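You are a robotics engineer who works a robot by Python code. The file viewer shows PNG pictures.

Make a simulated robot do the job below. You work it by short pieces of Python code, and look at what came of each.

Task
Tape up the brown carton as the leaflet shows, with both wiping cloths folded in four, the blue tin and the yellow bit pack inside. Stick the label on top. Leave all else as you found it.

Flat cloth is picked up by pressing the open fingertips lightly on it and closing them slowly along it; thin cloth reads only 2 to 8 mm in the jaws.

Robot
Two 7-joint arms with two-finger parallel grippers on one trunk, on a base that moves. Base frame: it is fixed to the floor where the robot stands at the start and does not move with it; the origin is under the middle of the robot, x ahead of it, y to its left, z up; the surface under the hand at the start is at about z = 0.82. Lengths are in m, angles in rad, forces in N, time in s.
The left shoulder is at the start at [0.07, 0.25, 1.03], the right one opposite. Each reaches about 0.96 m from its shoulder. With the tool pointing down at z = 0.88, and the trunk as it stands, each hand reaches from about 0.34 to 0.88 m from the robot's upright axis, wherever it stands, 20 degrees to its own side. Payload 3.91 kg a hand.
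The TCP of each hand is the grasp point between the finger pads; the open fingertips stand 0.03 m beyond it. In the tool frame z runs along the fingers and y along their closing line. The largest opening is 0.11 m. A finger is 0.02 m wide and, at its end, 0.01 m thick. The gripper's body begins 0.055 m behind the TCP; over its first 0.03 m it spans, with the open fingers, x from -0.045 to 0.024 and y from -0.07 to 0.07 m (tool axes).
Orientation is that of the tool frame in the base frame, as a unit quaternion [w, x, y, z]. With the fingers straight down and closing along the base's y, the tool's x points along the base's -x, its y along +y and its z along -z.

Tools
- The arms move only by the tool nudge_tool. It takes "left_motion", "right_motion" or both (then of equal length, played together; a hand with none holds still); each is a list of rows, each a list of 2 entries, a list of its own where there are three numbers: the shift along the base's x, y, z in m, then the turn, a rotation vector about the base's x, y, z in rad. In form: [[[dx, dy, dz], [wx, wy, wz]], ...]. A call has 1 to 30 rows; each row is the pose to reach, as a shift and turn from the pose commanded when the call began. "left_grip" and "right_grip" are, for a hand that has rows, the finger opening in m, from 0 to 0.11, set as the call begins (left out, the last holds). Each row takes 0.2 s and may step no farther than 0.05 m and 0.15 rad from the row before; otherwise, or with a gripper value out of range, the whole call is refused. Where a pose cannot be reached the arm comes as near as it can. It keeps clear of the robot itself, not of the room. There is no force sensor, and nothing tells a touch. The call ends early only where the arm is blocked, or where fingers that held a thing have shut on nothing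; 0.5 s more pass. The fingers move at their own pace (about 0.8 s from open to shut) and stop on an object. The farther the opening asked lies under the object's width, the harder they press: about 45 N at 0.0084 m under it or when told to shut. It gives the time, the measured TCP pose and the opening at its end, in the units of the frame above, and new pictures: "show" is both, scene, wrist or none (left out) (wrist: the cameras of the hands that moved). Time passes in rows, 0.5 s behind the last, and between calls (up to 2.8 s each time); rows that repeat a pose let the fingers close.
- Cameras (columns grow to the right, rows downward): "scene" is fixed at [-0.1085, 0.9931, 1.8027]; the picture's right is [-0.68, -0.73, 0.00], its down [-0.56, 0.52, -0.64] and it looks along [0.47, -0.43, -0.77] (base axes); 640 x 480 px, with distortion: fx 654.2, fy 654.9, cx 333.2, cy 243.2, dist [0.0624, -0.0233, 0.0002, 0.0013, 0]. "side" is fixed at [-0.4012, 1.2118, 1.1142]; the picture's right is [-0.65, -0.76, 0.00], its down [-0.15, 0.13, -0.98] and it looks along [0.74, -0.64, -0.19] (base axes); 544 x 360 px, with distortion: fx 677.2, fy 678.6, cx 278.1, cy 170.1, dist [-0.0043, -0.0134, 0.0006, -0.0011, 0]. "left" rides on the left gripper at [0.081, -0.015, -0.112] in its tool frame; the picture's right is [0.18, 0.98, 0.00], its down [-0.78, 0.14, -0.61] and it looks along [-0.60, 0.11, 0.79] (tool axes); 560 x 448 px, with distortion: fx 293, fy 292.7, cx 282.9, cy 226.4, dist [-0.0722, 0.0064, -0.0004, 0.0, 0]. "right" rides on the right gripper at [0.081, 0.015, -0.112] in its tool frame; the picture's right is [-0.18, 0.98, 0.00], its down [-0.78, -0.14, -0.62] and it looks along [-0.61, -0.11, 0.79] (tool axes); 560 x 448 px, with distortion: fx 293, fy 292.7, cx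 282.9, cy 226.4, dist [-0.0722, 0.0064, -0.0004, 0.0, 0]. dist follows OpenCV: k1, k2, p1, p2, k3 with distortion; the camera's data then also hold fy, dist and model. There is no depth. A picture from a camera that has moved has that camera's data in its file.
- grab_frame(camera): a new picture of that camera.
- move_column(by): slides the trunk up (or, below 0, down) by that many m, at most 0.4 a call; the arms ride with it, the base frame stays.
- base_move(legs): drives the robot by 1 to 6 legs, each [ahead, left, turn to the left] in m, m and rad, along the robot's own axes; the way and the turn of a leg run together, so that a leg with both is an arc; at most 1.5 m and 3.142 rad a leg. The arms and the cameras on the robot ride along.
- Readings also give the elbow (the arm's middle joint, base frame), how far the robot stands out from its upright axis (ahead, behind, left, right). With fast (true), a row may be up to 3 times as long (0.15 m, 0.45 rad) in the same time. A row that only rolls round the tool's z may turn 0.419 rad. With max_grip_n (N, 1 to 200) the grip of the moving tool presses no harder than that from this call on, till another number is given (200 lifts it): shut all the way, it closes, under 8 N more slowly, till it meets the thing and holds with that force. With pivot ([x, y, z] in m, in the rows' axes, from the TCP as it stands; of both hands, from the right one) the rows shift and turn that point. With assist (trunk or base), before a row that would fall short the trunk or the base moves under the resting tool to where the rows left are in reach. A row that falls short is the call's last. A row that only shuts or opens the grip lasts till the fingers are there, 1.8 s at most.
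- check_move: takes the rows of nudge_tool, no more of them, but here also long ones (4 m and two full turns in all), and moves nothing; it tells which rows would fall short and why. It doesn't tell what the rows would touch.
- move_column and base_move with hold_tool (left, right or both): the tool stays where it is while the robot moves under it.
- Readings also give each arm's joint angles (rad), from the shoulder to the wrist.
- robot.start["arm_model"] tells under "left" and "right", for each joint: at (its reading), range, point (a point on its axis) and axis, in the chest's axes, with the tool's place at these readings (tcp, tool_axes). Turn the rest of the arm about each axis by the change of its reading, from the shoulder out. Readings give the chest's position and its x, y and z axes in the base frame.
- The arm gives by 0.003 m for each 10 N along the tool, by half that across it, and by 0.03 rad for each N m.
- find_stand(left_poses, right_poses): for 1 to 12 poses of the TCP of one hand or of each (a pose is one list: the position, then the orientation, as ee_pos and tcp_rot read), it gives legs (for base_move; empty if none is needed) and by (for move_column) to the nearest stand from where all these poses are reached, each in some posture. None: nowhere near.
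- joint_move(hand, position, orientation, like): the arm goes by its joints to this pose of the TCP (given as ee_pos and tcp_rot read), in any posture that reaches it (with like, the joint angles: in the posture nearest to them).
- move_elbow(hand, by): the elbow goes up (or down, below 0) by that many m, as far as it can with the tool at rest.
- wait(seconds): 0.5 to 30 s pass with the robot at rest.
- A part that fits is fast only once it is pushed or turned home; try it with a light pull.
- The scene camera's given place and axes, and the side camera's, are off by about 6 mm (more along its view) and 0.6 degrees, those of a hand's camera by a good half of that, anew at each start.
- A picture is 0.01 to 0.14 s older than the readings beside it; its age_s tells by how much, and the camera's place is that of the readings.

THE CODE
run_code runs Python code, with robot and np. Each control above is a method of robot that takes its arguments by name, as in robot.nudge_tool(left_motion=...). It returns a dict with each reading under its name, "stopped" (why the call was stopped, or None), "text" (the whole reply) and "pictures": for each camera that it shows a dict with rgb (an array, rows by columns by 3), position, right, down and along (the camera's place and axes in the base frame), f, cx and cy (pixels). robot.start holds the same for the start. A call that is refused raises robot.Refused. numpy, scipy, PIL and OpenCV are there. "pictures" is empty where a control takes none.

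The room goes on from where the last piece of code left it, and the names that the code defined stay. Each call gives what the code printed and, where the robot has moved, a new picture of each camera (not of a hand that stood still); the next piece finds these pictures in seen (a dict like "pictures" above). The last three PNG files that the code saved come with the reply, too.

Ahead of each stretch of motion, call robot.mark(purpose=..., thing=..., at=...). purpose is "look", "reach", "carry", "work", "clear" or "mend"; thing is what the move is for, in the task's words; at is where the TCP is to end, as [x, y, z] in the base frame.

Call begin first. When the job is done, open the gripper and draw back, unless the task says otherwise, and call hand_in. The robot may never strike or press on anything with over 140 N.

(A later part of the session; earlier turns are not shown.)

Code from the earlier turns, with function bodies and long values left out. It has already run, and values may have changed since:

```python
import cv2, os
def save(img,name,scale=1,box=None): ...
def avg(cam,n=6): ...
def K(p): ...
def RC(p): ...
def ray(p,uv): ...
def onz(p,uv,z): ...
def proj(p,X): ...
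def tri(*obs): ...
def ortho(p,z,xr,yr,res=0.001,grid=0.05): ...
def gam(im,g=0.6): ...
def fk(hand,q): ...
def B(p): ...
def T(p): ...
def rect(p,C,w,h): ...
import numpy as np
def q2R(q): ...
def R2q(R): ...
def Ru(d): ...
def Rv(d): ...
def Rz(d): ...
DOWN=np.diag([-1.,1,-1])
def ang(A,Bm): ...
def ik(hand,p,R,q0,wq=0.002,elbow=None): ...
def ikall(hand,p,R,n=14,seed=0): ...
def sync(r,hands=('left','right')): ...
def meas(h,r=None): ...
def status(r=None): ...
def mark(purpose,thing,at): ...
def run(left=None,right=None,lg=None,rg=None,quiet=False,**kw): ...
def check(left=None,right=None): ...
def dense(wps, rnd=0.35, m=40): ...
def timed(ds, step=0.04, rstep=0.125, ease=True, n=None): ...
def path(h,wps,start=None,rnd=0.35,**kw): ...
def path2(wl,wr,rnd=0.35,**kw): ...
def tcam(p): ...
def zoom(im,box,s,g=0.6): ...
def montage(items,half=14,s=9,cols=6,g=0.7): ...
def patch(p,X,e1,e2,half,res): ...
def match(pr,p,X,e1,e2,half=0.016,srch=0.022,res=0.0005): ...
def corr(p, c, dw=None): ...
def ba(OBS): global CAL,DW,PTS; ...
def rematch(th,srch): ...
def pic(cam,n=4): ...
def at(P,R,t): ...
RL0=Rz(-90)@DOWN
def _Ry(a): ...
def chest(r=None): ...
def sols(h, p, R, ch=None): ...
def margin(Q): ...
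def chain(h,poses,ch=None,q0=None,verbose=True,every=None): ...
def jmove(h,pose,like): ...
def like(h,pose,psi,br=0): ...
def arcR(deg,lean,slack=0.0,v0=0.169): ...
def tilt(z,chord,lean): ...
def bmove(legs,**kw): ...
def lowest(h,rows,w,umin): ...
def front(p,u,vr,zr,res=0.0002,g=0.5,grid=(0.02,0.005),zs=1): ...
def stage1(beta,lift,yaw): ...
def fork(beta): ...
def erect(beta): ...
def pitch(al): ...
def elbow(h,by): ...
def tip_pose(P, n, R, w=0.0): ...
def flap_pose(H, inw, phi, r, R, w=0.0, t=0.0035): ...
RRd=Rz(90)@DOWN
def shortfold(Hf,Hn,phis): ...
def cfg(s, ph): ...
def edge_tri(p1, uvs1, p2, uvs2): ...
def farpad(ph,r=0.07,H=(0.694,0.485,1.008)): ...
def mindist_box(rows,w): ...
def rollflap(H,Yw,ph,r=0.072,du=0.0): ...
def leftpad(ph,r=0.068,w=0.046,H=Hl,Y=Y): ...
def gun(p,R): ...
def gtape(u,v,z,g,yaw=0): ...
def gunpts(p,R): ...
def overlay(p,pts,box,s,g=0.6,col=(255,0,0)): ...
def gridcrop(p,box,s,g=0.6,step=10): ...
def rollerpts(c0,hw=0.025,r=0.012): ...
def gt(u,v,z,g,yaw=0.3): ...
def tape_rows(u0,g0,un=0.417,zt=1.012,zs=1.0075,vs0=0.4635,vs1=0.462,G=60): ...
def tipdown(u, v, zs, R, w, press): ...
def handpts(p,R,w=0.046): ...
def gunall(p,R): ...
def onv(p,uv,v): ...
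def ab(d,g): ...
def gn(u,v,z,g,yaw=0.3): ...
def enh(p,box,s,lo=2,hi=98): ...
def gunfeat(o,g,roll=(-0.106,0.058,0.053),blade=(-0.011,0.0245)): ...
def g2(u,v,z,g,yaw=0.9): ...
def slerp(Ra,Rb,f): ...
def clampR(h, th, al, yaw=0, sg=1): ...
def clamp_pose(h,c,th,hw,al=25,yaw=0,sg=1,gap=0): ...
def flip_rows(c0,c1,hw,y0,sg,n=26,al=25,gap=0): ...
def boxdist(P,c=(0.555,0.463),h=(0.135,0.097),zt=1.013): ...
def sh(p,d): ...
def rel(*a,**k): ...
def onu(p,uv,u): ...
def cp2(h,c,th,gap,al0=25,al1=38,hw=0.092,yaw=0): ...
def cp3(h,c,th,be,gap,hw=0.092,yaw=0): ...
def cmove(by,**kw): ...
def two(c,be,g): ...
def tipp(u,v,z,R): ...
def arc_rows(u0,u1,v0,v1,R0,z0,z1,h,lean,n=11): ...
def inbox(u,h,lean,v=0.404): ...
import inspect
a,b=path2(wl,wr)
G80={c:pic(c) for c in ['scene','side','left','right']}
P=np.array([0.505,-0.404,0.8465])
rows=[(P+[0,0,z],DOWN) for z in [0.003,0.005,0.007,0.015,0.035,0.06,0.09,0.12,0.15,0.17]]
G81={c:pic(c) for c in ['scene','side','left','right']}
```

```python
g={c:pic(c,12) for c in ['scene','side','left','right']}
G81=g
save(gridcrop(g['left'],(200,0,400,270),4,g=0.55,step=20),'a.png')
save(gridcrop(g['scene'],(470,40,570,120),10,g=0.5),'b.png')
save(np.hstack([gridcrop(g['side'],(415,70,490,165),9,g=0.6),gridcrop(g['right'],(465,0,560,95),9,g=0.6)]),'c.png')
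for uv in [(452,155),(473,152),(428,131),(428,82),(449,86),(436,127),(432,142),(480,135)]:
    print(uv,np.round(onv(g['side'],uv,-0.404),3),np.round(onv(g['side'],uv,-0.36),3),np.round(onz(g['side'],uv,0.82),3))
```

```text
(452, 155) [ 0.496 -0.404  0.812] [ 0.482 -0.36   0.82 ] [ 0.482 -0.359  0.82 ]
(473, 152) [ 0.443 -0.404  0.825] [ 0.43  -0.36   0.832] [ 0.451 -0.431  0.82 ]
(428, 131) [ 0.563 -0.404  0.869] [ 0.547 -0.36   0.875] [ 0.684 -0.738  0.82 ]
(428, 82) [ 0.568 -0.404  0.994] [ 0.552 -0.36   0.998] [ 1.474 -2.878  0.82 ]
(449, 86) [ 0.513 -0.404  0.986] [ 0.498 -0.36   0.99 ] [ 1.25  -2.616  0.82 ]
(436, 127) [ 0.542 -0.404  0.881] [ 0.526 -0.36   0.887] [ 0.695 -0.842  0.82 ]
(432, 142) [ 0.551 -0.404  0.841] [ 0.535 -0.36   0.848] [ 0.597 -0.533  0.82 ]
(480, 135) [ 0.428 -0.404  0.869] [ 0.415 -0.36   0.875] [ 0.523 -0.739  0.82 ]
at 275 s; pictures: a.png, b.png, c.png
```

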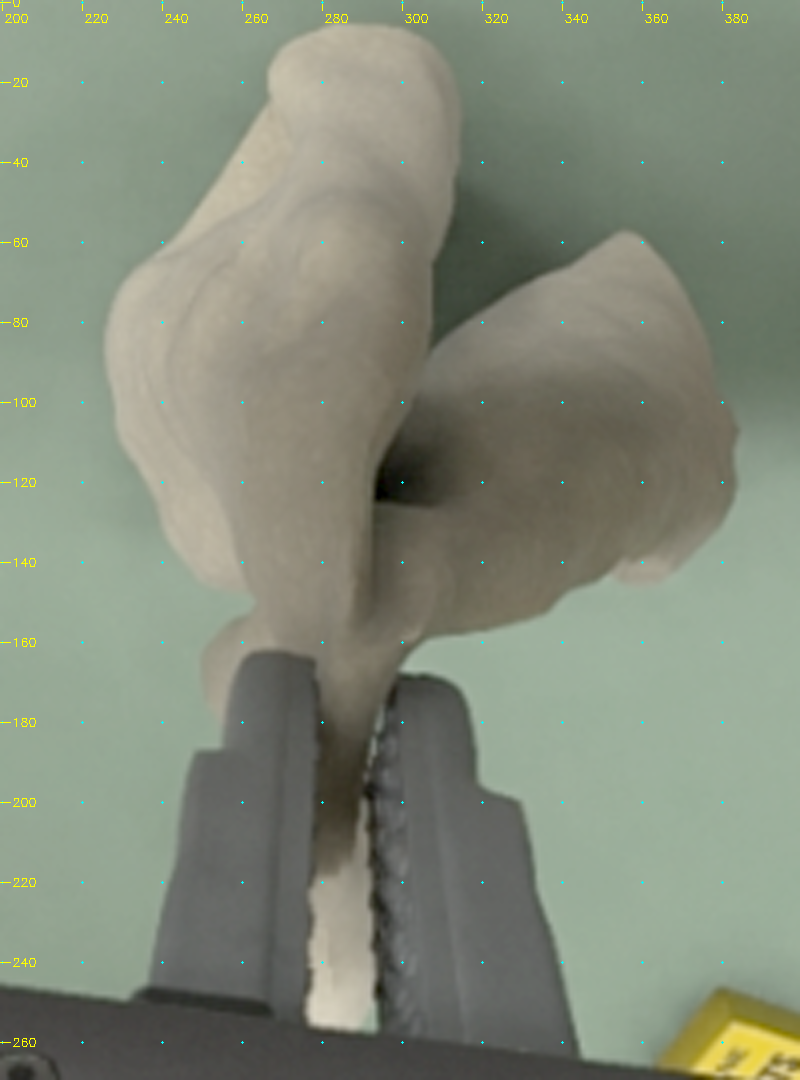

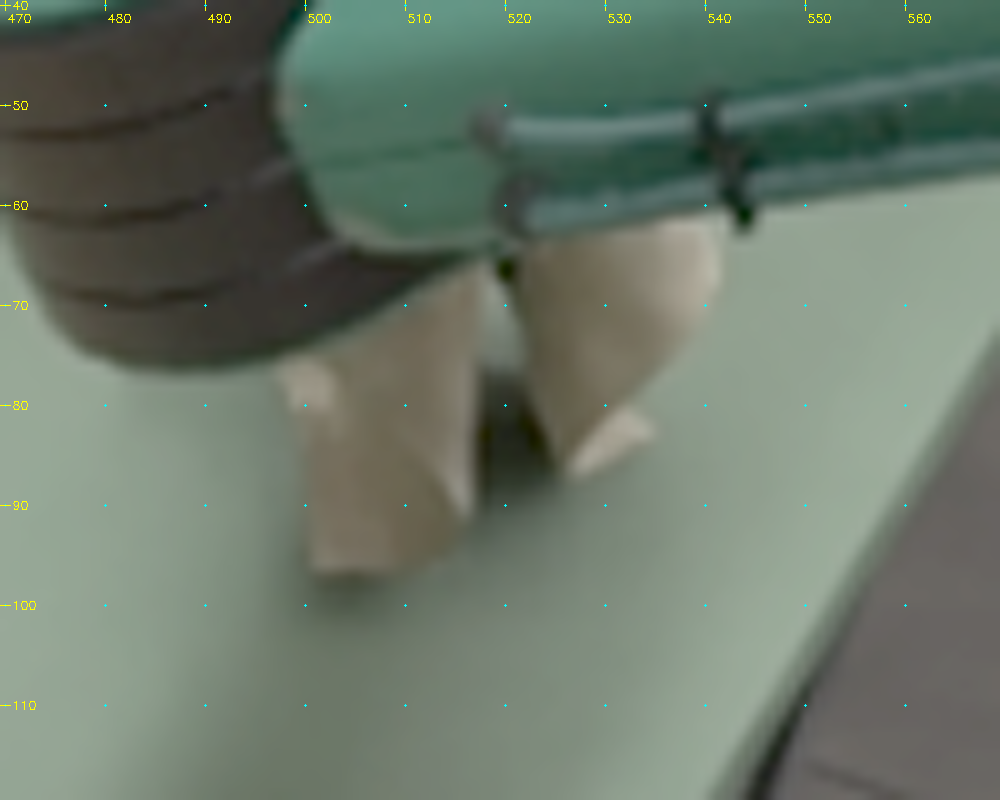

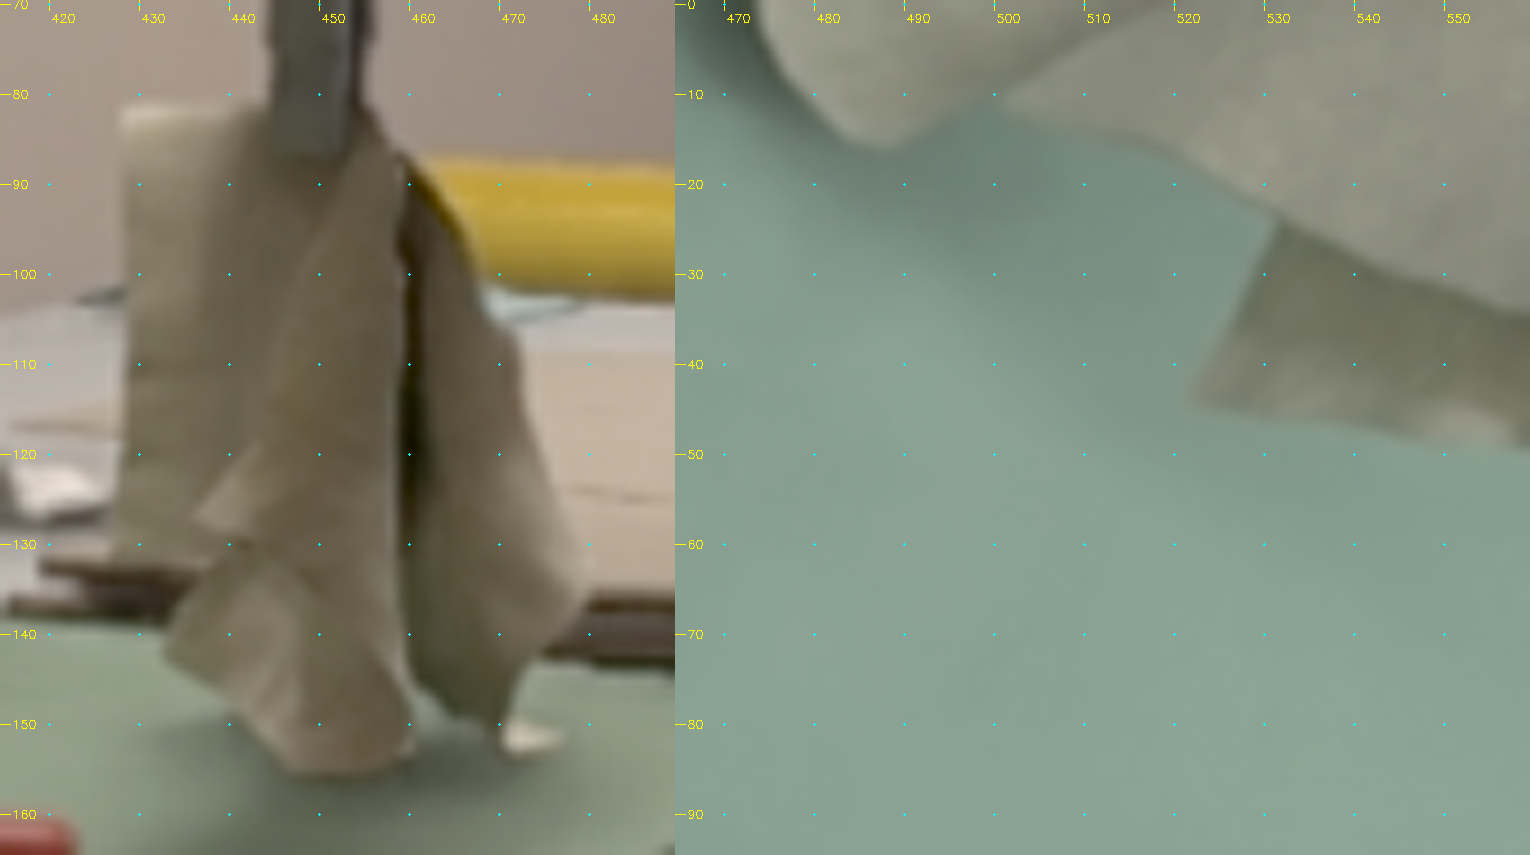

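```python
ims=[]
for i in range(56,77):
    G=globals().get('G%d'%i)
    if G is None or 'left' not in G: continue
    im=np.ascontiguousarray(cv2.resize(gam(G['left']['rgb'],0.7)[0:300,100:480],None,fx=0.8,fy=0.8));cv2.putText(im,'G%d'%i,(5,20),0,0.7,(255,255,0),2);ims.append(im)
print(len(ims))
while len(ims)%5: ims.append(np.zeros_like(ims[0]))
save(np.vstack([np.hstack(ims[i:i+5]) for i in range(0,len(ims),5)]),'a.png')
ims=[]
for i in range(56,77):
    G=globals().get('G%d'%i)
    if G is None or 'side' not in G: continue
    im=np.ascontiguousarray(cv2.resize(gam(G['side']['rgb'],0.7)[0:200,300:540],None,fx=1.3,fy=1.3));cv2.putText(im,'G%d'%i,(5,20),0,0.7,(255,255,0),2);ims.append(im)
while len(ims)%5: ims.append(np.zeros_like(ims[0]))
save(np.vstack([np.hstack(ims[i:i+5]) for i in range(0,len(ims),5)]),'b.png')
```

```text
20
at 275 s; pictures: a.png, b.png
```

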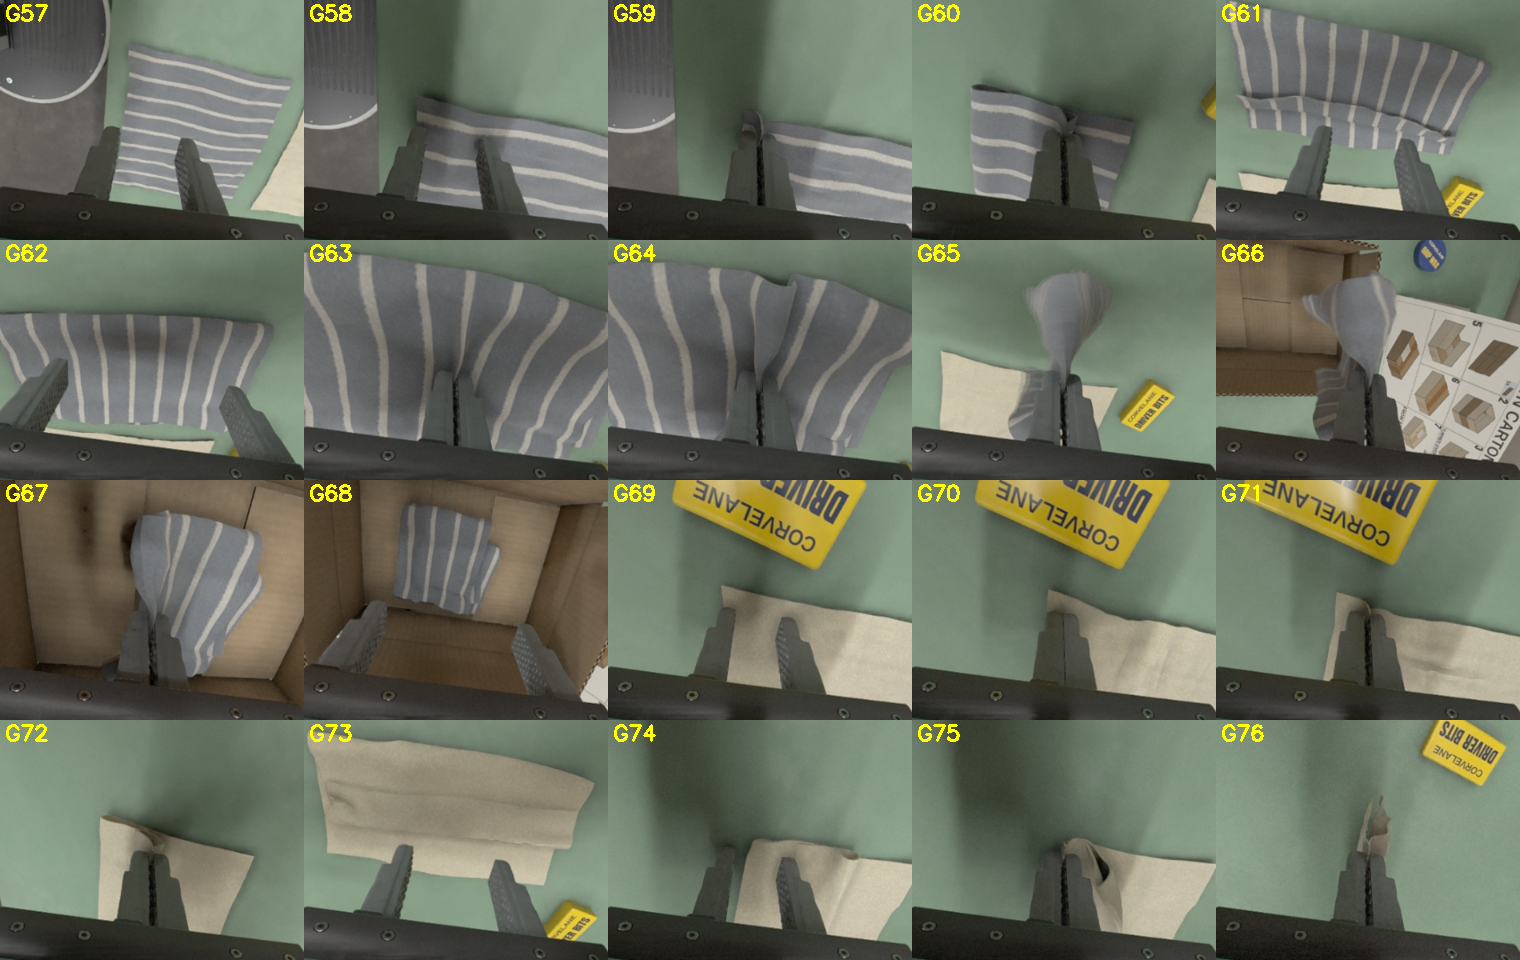

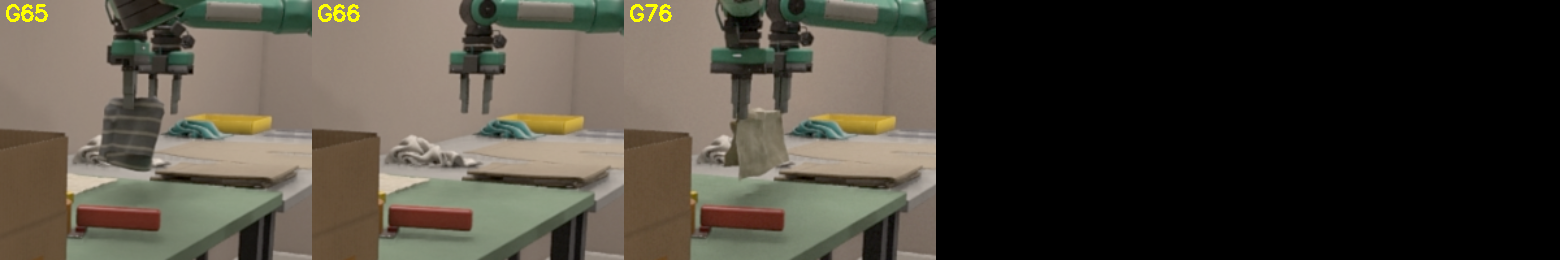

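```python
am=robot.start['arm_model']['right']
print([ (np.round(j['range'],2).tolist()) for j in am['joints']] if 'joints' in am else am.keys())
RH=Ru(90)@RRd
wl=[(np.array([0.515,-0.398,1.09]),Rz(80)@RL0),(np.array([0.57,-0.36,1.135]),Rz(40)@RL0),(np.array([0.63,-0.32,1.145]),RL0)]
wr=[(np.array([0.69,-0.56,1.02]),Ru(30)@Rz(-35)@RRd),(np.array([0.655,-0.56,1.035]),Ru(62)@Rz(-15)@RRd),(np.array([0.63,-0.49,1.035]),RH)]
a,b=path2(wl,wr)
print(len(a));print(check(a,b)['text'])
for x,y in zip(a,b):
    A=handpts(x[0],x[1],0.01);Bp=handpts(y[0],y[1],0.05)
    print(np.round(x[0],3),np.round(y[0],3),round(float(np.min(np.linalg.norm(A[:,None]-Bp[None],axis=2))),3),round(Bp[:,2].min(),3))
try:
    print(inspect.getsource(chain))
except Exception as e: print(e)
```

```text
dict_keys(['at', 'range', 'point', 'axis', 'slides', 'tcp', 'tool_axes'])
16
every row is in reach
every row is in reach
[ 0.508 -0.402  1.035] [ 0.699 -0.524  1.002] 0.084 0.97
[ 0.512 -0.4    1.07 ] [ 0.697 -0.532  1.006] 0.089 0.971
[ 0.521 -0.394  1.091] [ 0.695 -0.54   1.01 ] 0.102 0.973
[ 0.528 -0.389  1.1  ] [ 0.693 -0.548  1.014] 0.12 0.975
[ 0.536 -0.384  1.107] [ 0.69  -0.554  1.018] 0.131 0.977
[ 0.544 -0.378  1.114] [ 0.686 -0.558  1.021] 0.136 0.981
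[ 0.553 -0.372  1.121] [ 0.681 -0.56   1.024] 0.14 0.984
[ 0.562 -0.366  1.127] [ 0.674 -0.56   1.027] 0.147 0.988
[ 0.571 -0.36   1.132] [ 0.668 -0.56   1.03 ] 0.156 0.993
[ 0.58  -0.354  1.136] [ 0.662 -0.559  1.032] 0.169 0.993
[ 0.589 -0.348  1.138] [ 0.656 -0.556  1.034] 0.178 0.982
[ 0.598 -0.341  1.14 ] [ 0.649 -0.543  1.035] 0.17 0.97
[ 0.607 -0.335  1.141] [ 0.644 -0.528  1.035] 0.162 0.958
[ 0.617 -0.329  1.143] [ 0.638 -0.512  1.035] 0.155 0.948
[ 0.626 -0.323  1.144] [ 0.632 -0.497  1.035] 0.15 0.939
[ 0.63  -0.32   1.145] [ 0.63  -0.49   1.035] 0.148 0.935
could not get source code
at 275 s; pictures: scene, side
```

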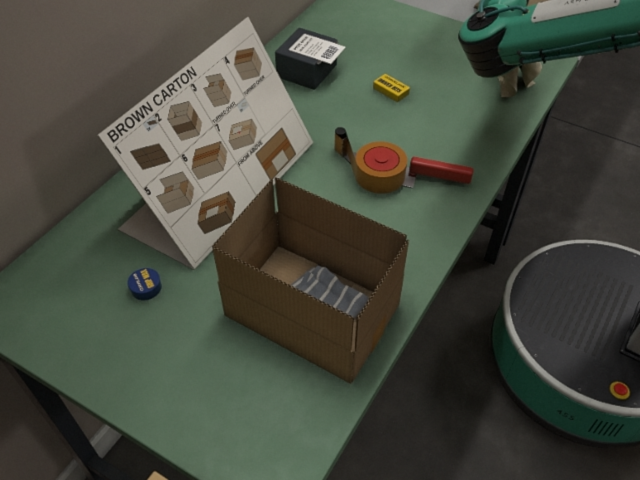

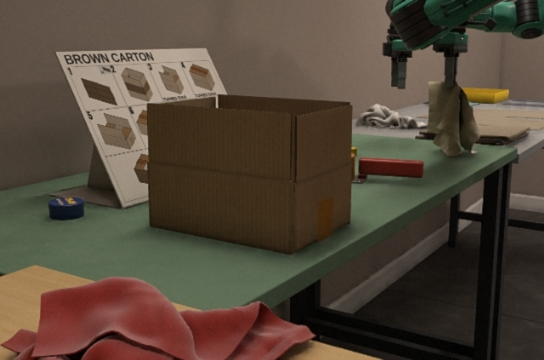

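```python
print(np.round(am['range'],2).tolist())
RLF=Rz(-90)@RL0
Lh=lambda u,v,z,ln=0:tipp(u,v,z,Rv(-ln)@Ru(-30)@RLF)
Rh=lambda u,v,z,ln=0:tipp(u,v,z,Rv(-ln)@Ru(15)@RRd)
wl2=wl+[wl[-1],Lh(0.70,-0.34,1.06),Lh(0.66,-0.34,0.98),Lh(0.58,-0.34,0.90),Lh(0.50,-0.34,0.84)]
wr2=wr+[(np.array([0.63,-0.39,1.02]),RH),Rh(0.665,-0.435,1.08),Rh(0.625,-0.435,1.0,10),Rh(0.545,-0.435,0.92,20),Rh(0.465,-0.435,0.84,25)]
print(check(wl2,wr2)['text'])
for x,y in zip(wl2,wr2):
    A=handpts(x[0],x[1],0.01);Bp=handpts(y[0],y[1],0.01)
    print(np.round(x[0],3),np.round(y[0],3),round(float(np.min(np.linalg.norm(A[:,None]-Bp[None],axis=2))),3),round(A[:,2].min(),3),round(Bp[:,2].min(),3))
```

```text
[[-1.15, 2.97], [-0.4, 2.57], [-2.57, 2.57], [0.03, 2.51], [-2.86, 2.86], [-2.01, 2.01], [-3.0, 3.0]]
every row is in reach
every row is in reach
[ 0.515 -0.398  1.09 ] [ 0.69 -0.56  1.02] 0.126 1.06 0.985
[ 0.57  -0.36   1.135] [ 0.655 -0.56   1.035] 0.168 1.105 0.984
[ 0.63  -0.32   1.145] [ 0.63  -0.49   1.035] 0.148 1.115 0.935
[ 0.63  -0.32   1.145] [ 0.63 -0.39  1.02] 0.09 1.115 0.92
[ 0.7   -0.325  1.086] [ 0.665 -0.443  1.109] 0.056 1.051 1.077
[ 0.66  -0.325  1.006] [ 0.62  -0.443  1.029] 0.056 0.971 0.994
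[ 0.58  -0.325  0.926] [ 0.535 -0.443  0.947] 0.056 0.892 0.912
[ 0.5   -0.325  0.866] [ 0.453 -0.443  0.866] 0.056 0.832 0.83
at 275 s; pictures: scene, side
```

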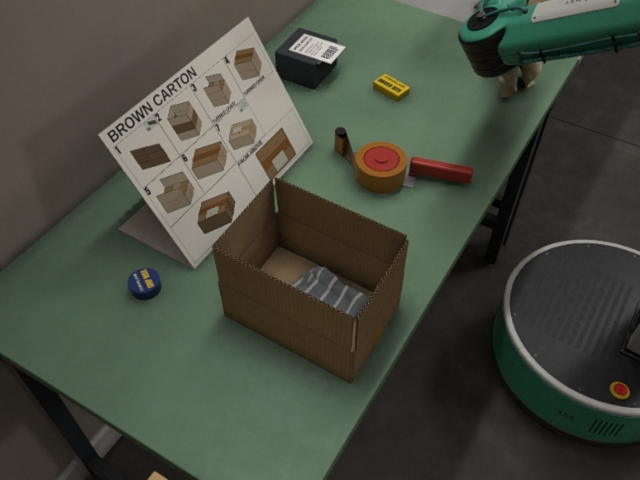

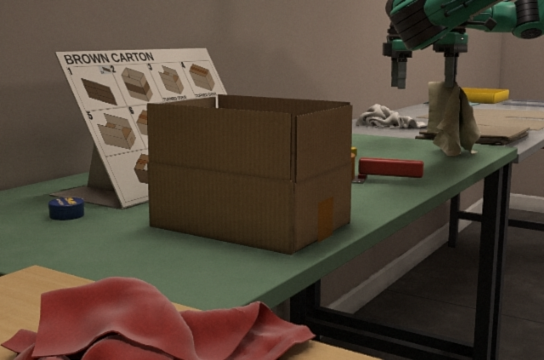

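```python
mark('mend','beige wiping cloth',b[-1][0])
run(a,b,rg=0.06)
G82={c:pic(c,6) for c in ['scene','side','left','right']}
save(np.hstack([gam(G82['left']['rgb'],0.7),gam(G82['right']['rgb'],0.7)]),'b.png',1.4)
save(gridcrop(G82['side'],(340,10,470,175),6),'c.png')
```

```text
t 278.5 stopped: None base [ 0.0326 -0.2949] -0.6 chest z 1.3413
  left [ 0.6293 -0.3198  1.146 ] err [-0.7  0.2  1. ] rot [ 0.4 -0.6 -0. ] w 0.0024 q [ 1.42  0.24 -1.37  1.52  1.4  -1.72 -0.31] elb [0.49 0.02 1.29]
  right [ 0.6285 -0.4909  1.0352] err [-1.5 -0.9  0.2] rot [ 0.  -0.2 -0.4] w 0.06 q [ 0.44  0.53 -0.38  1.37  2.18 -1.36 -1.52] elb [ 0.26 -0.74  1.03]
at 281 s; pictures: scene, right, left, side, b.png, c.png
```

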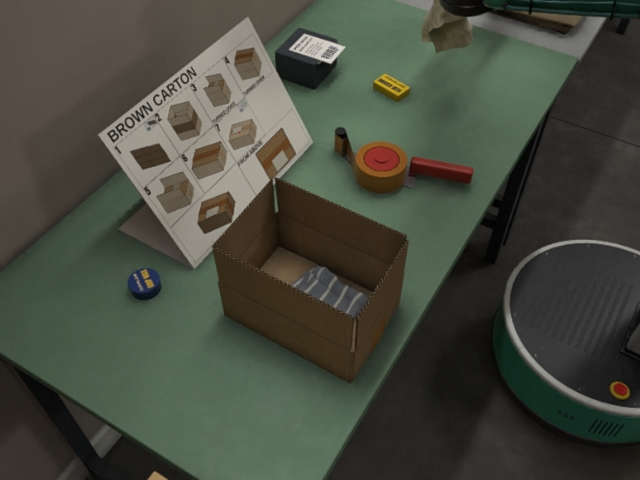

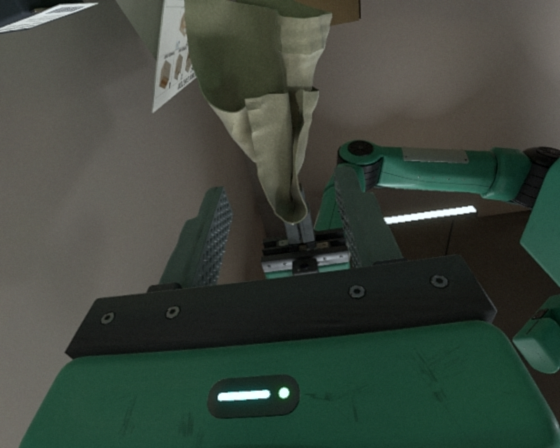

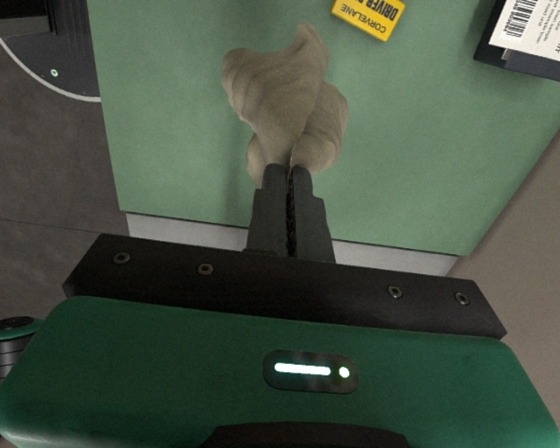

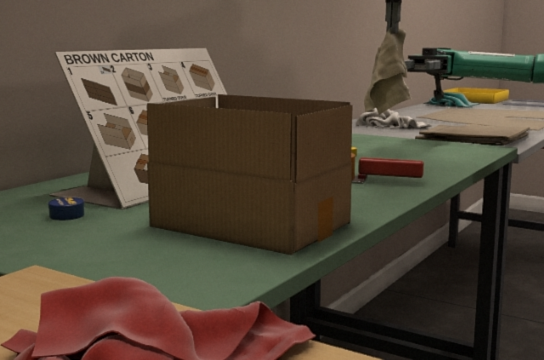

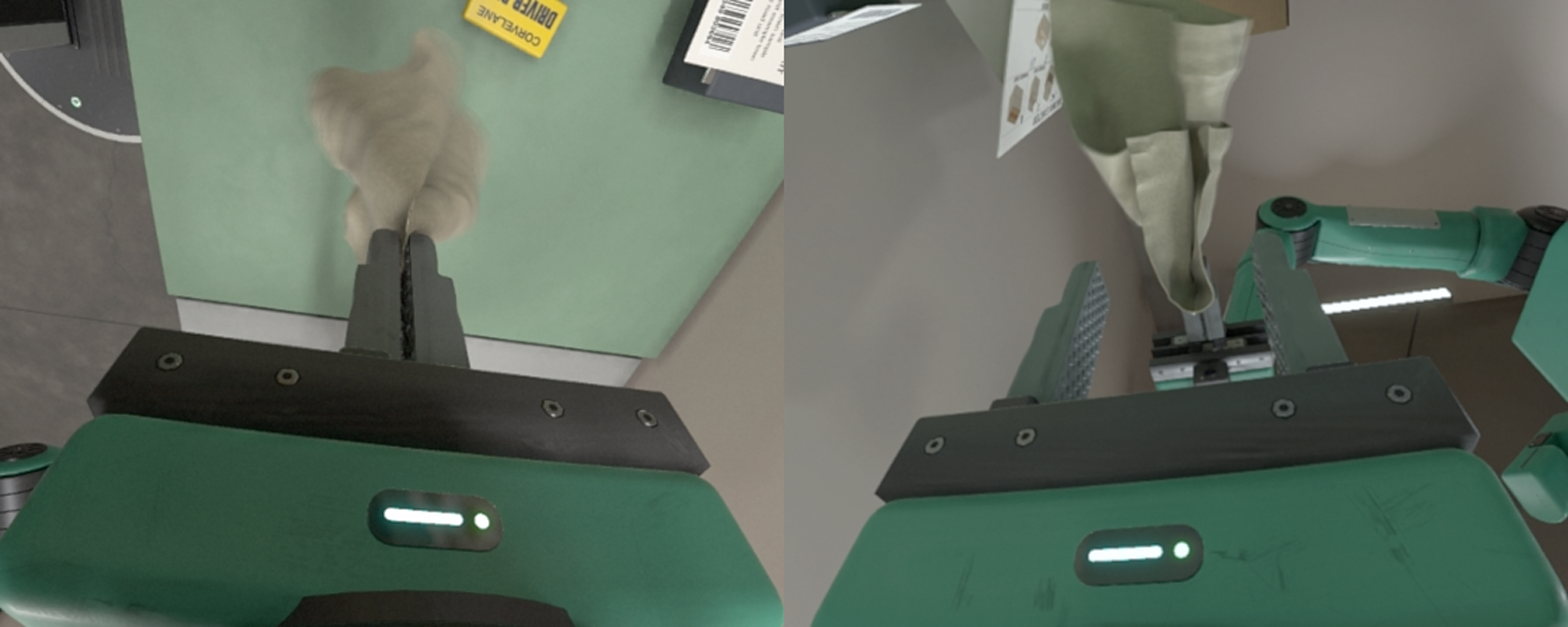

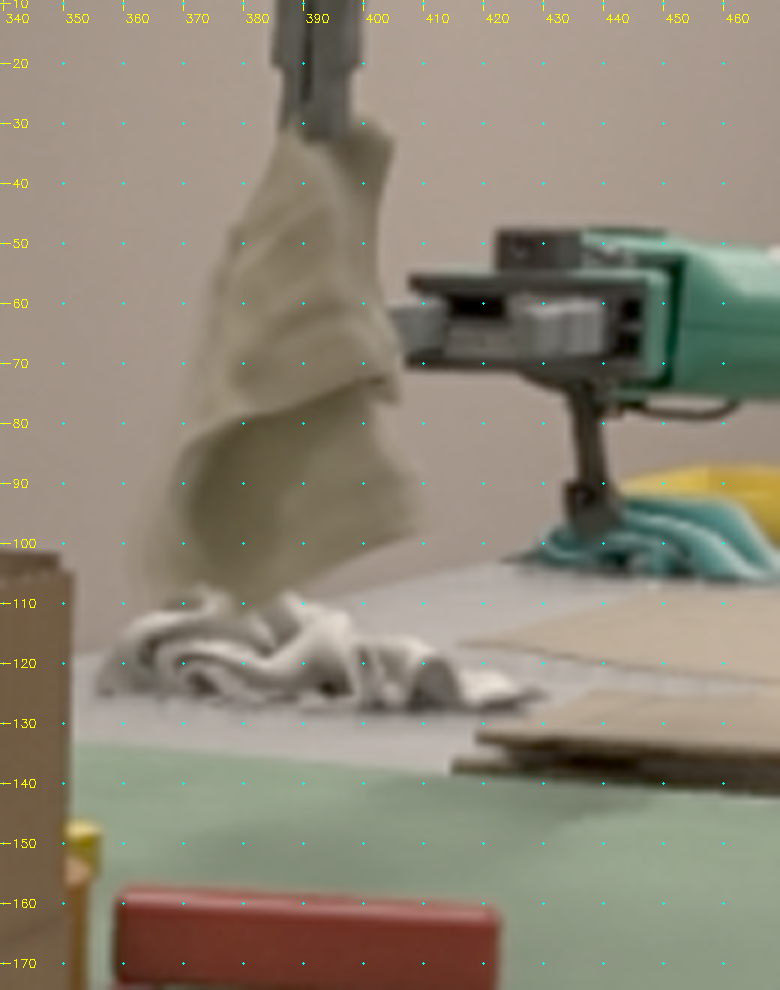

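```python
for i in range(6): robot.grab_frame(camera='side')
G82={c:pic(c,2) for c in ['scene','side','left','right']}
save(gridcrop(G82['right'],(170,0,370,260),4,g=0.55),'a.png')
save(gridcrop(G82['side'],(350,15,430,125),9),'c.png')
save(gridcrop(G82['left'],(200,0,380,220),4,g=0.55),'b.png')
p=G82['right']
for uv in [(246,98),(318,90),(292,222)]:
    for v in [-0.36,-0.37,-0.38,-0.39]:
        print(uv,np.round(onv(p,uv,v),3),np.round(proj(G82['side'],onv(p,uv,v))[0],1))
```

```text
(246, 98) [ 0.653 -0.36   1.005] [390.5  77.8]
(246, 98) [ 0.651 -0.37   1.002] [392.6  78.5]
(246, 98) [ 0.649 -0.38   1.   ] [394.8  79.2]
(246, 98) [ 0.648 -0.39   0.998] [396.9  79.8]
(318, 90) [ 0.596 -0.36   1.008] [411.3  77. ]
(318, 90) [ 0.597 -0.37   1.006] [412.5  77.7]
(318, 90) [ 0.598 -0.38   1.004] [413.7  78.4]
(318, 90) [ 0.598 -0.39   1.001] [414.9  79.1]
(292, 222) [ 0.636 -0.36   1.131] [398.   27.4]
(292, 222) [ 0.635 -0.37   1.124] [399.9  30.4]
(292, 222) [ 0.634 -0.38   1.116] [401.7  33.4]
(292, 222) [ 0.633 -0.39   1.109] [403.5  36.4]
at 282 s; pictures: a.png, c.png, b.png
```

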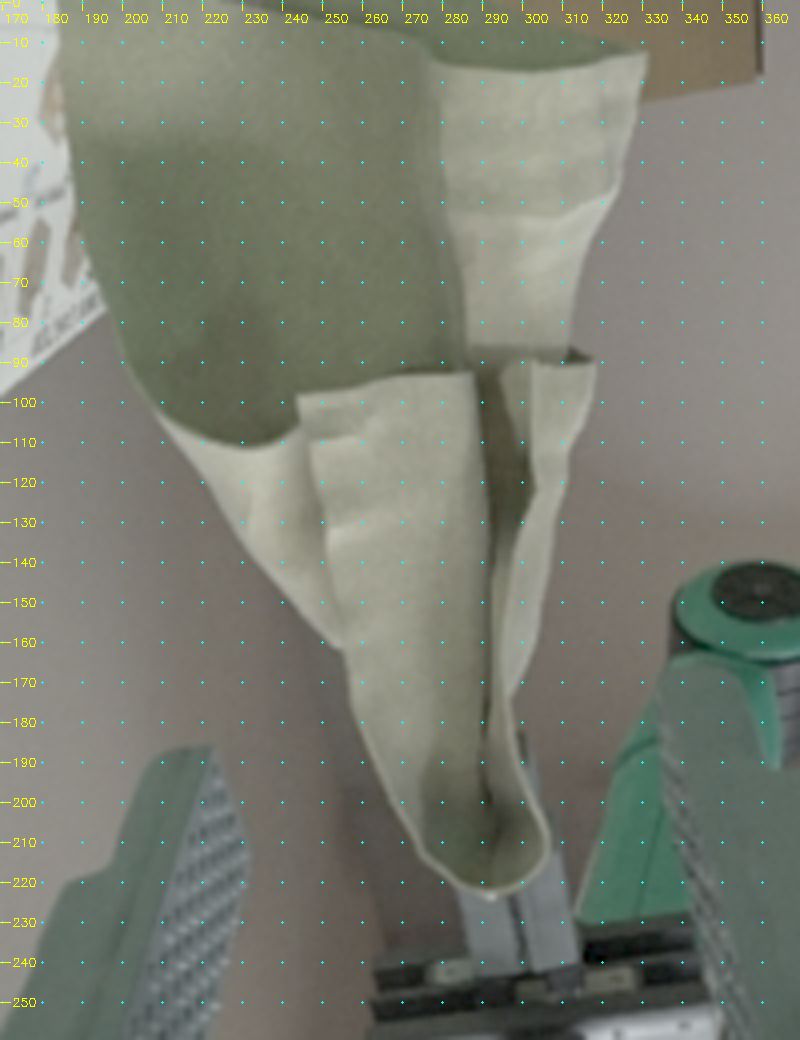

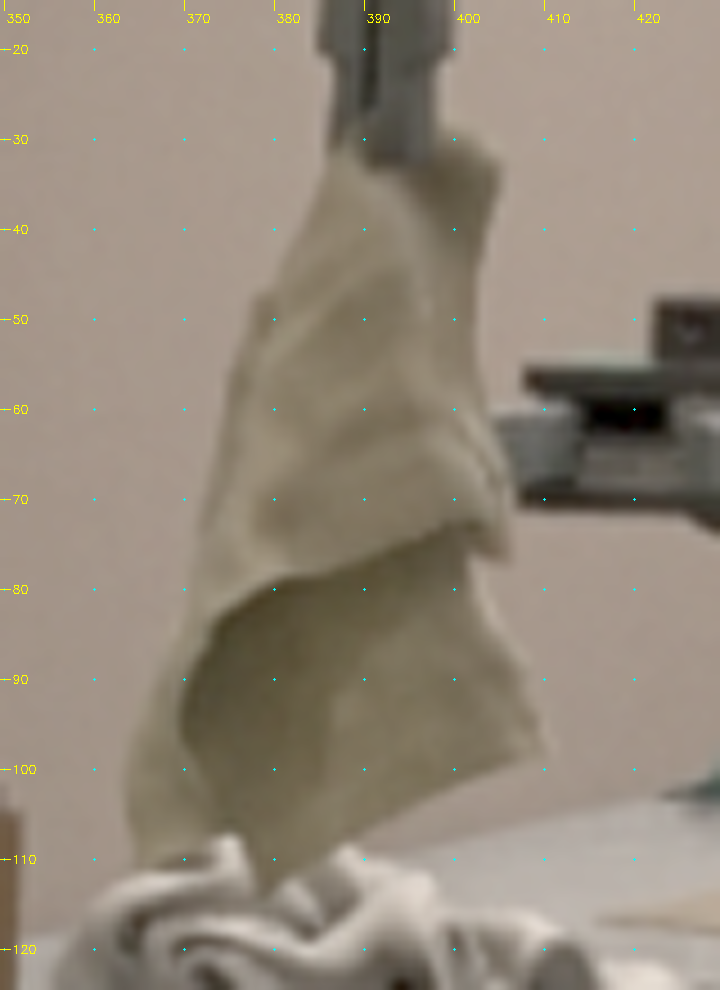

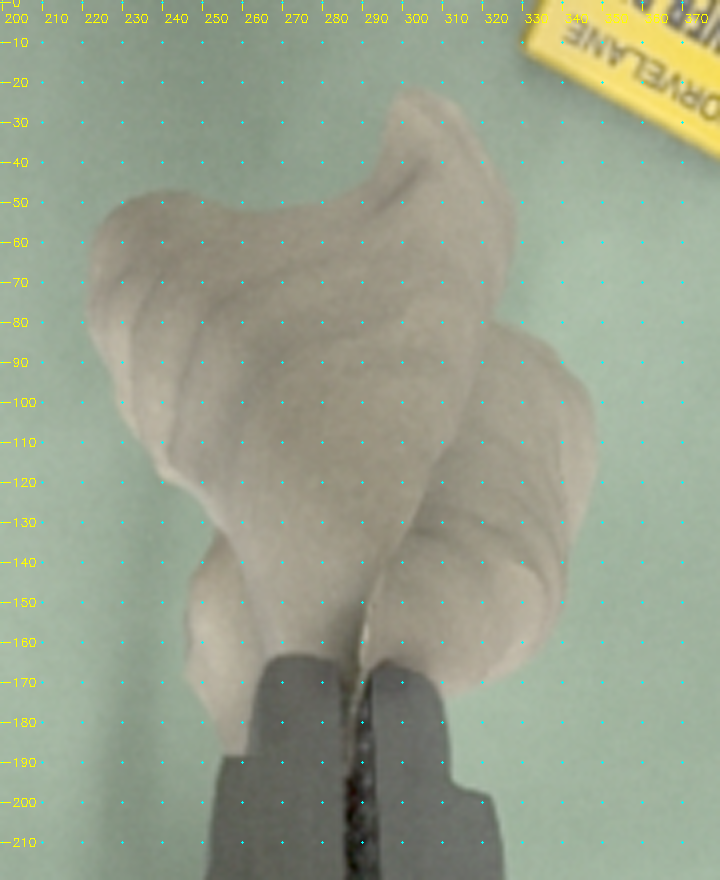

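```python
tg=(np.array([0.630,-0.425,1.026]),RH)
mark('mend','beige wiping cloth',tg[0])
run(None,path('right',[tg],step=0.035),rg=0.075)
G83={c:pic(c,3) for c in ['side','right']}
save(gridcrop(G83['right'],(150,0,400,280),4,g=0.55),'a.png')
save(gridcrop(G83['side'],(350,15,450,125),9),'c.png')
```

```text
t 283.2 stopped: None base [ 0.0326 -0.2949] -0.6 chest z 1.3413
  left [ 0.6287 -0.32    1.1459] err [-1.3 -0.   0.9] rot [ 0.5 -0.5 -0. ] w 0.0024 q [ 1.42  0.24 -1.37  1.52  1.4  -1.72 -0.31] elb [0.49 0.02 1.29]
  right [ 0.6279 -0.4253  1.0263] err [-2.1 -0.3  0.3] rot [-0.1 -0.  -0.4] w 0.075 q [ 0.44  0.45 -0.45  1.4   2.12 -1.26 -1.5 ] elb [ 0.27 -0.72  1.02]
at 283 s; pictures: scene, right, side, a.png, c.png
```

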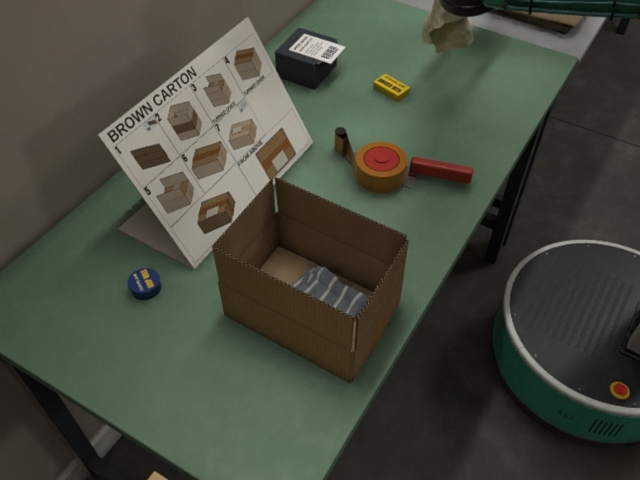

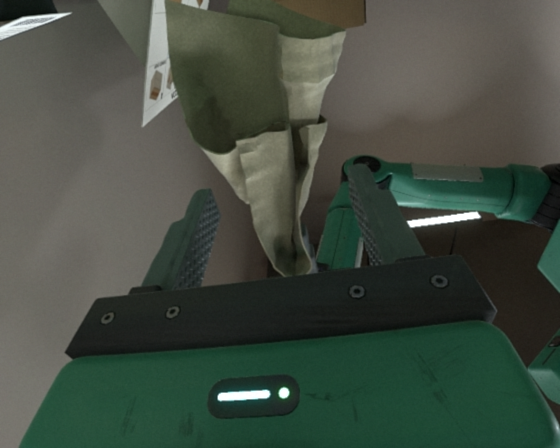

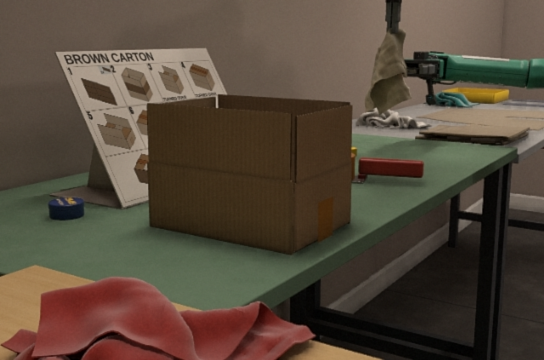

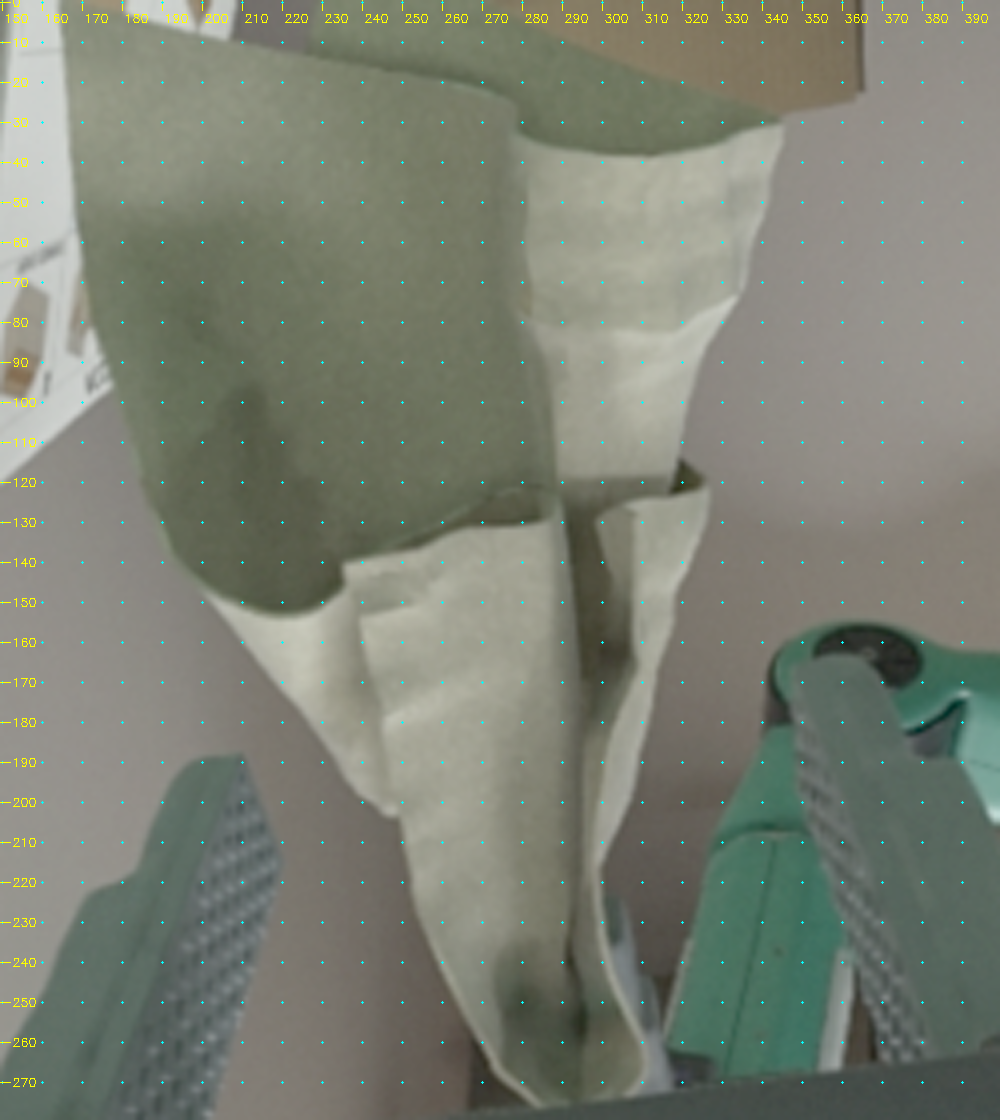

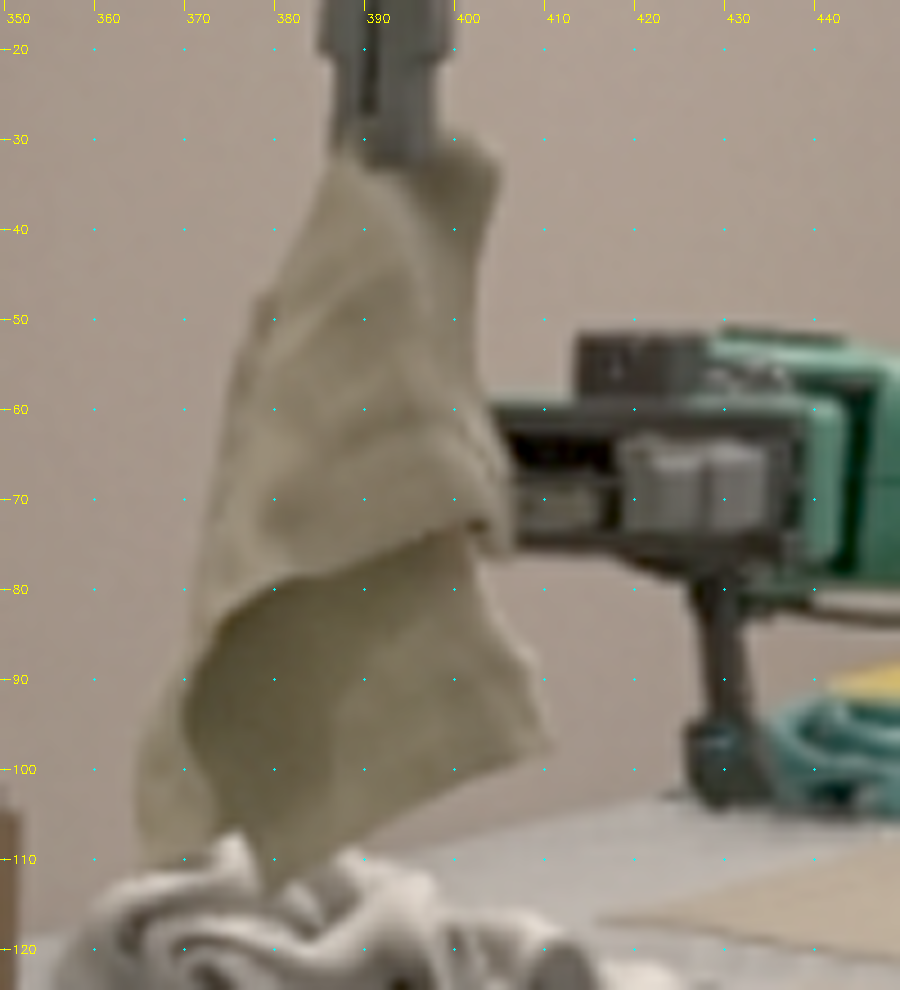

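```python
p1,p2=G82['right'],G83['right']
pairs={'c1':((244,98),(235.5,140)),'c1in':((287,93),(286,129)),'c2':((302.5,89.5),(307.5,127)),'bulge2':((318,90),(326.5,121.5)),'e1':((252,134),(245,178.5)),'e2':((302.5,122),(308,165)),'e2b':((297,175),(299,220)),'far corner':((331.5,13),(345,30)),'lobe1':((230,111),(220,153))}
for k,(x,y) in pairs.items():
    X,res=tri((p1,x),(p2,y));print(k,np.round(X,3),res,np.round(proj(G83['side'],X)[0],1))
```

```text
c1 [ 0.654 -0.359  1.005] [0.0003, 0.0003] [389.8  77.8]
c1in [ 0.622 -0.334  1.012] [0.0009, 0.0009] [397.7  75.6]
c2 [ 0.608 -0.344  1.01 ] [0.0002, 0.0002] [404.6  76.7]
bulge2 [ 0.593 -0.307  1.021] [0.0002, 0.0002] [404.8  73.1]
e1 [ 0.657 -0.348  1.038] [0.0003, 0.0003] [387.4  64.9]
e2 [ 0.612 -0.348  1.035] [0.0001, 0.0001] [404.1  66.3]
e2b [ 0.625 -0.332  1.093] [0.0005, 0.0005] [397.3  42.7]
far corner [ 0.575 -0.311  0.961] [0.0002, 0.0002] [411.3  97.8]
lobe1 [ 0.67  -0.348  1.015] [0.0006, 0.0006] [382.4  73.6]
at 283 s; pictures: none, as the robot has not moved
```

```python
mark('mend','beige wiping cloth',[0.612,-0.355,1.019])
run(None,[(np.array([0.632,-0.40,1.021]),RH),(np.array([0.632,-0.382,1.019]),RH),(np.array([0.632,-0.374,1.019]),RH)],rg=0.066)
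G84={c:pic(c,2) for c in ['side','right','left']}
save(gridcrop(G84['right'],(150,0,400,280),4,g=0.55),'a.png')
save(gridcrop(G84['left'],(200,0,380,260),4,g=0.55),'b.png')
```

```text
t 284.9 stopped: None base [ 0.0326 -0.2949] -0.6 chest z 1.3413
  left [ 0.629  -0.3195  1.1456] err [-1.   0.5  0.6] rot [ 0.4 -0.6 -0. ] w 0.0024 q [ 1.42  0.24 -1.37  1.52  1.4  -1.72 -0.31] elb [0.49 0.02 1.29]
  right [ 0.6305 -0.3753  1.0192] err [-1.5 -1.3  0.2] rot [-0.1  0.1 -0.2] w 0.0657 q [ 0.45  0.37 -0.49  1.39  2.06 -1.21 -1.49] elb [ 0.28 -0.69  1.01]
at 285 s; pictures: scene, right, side, a.png, b.png
```

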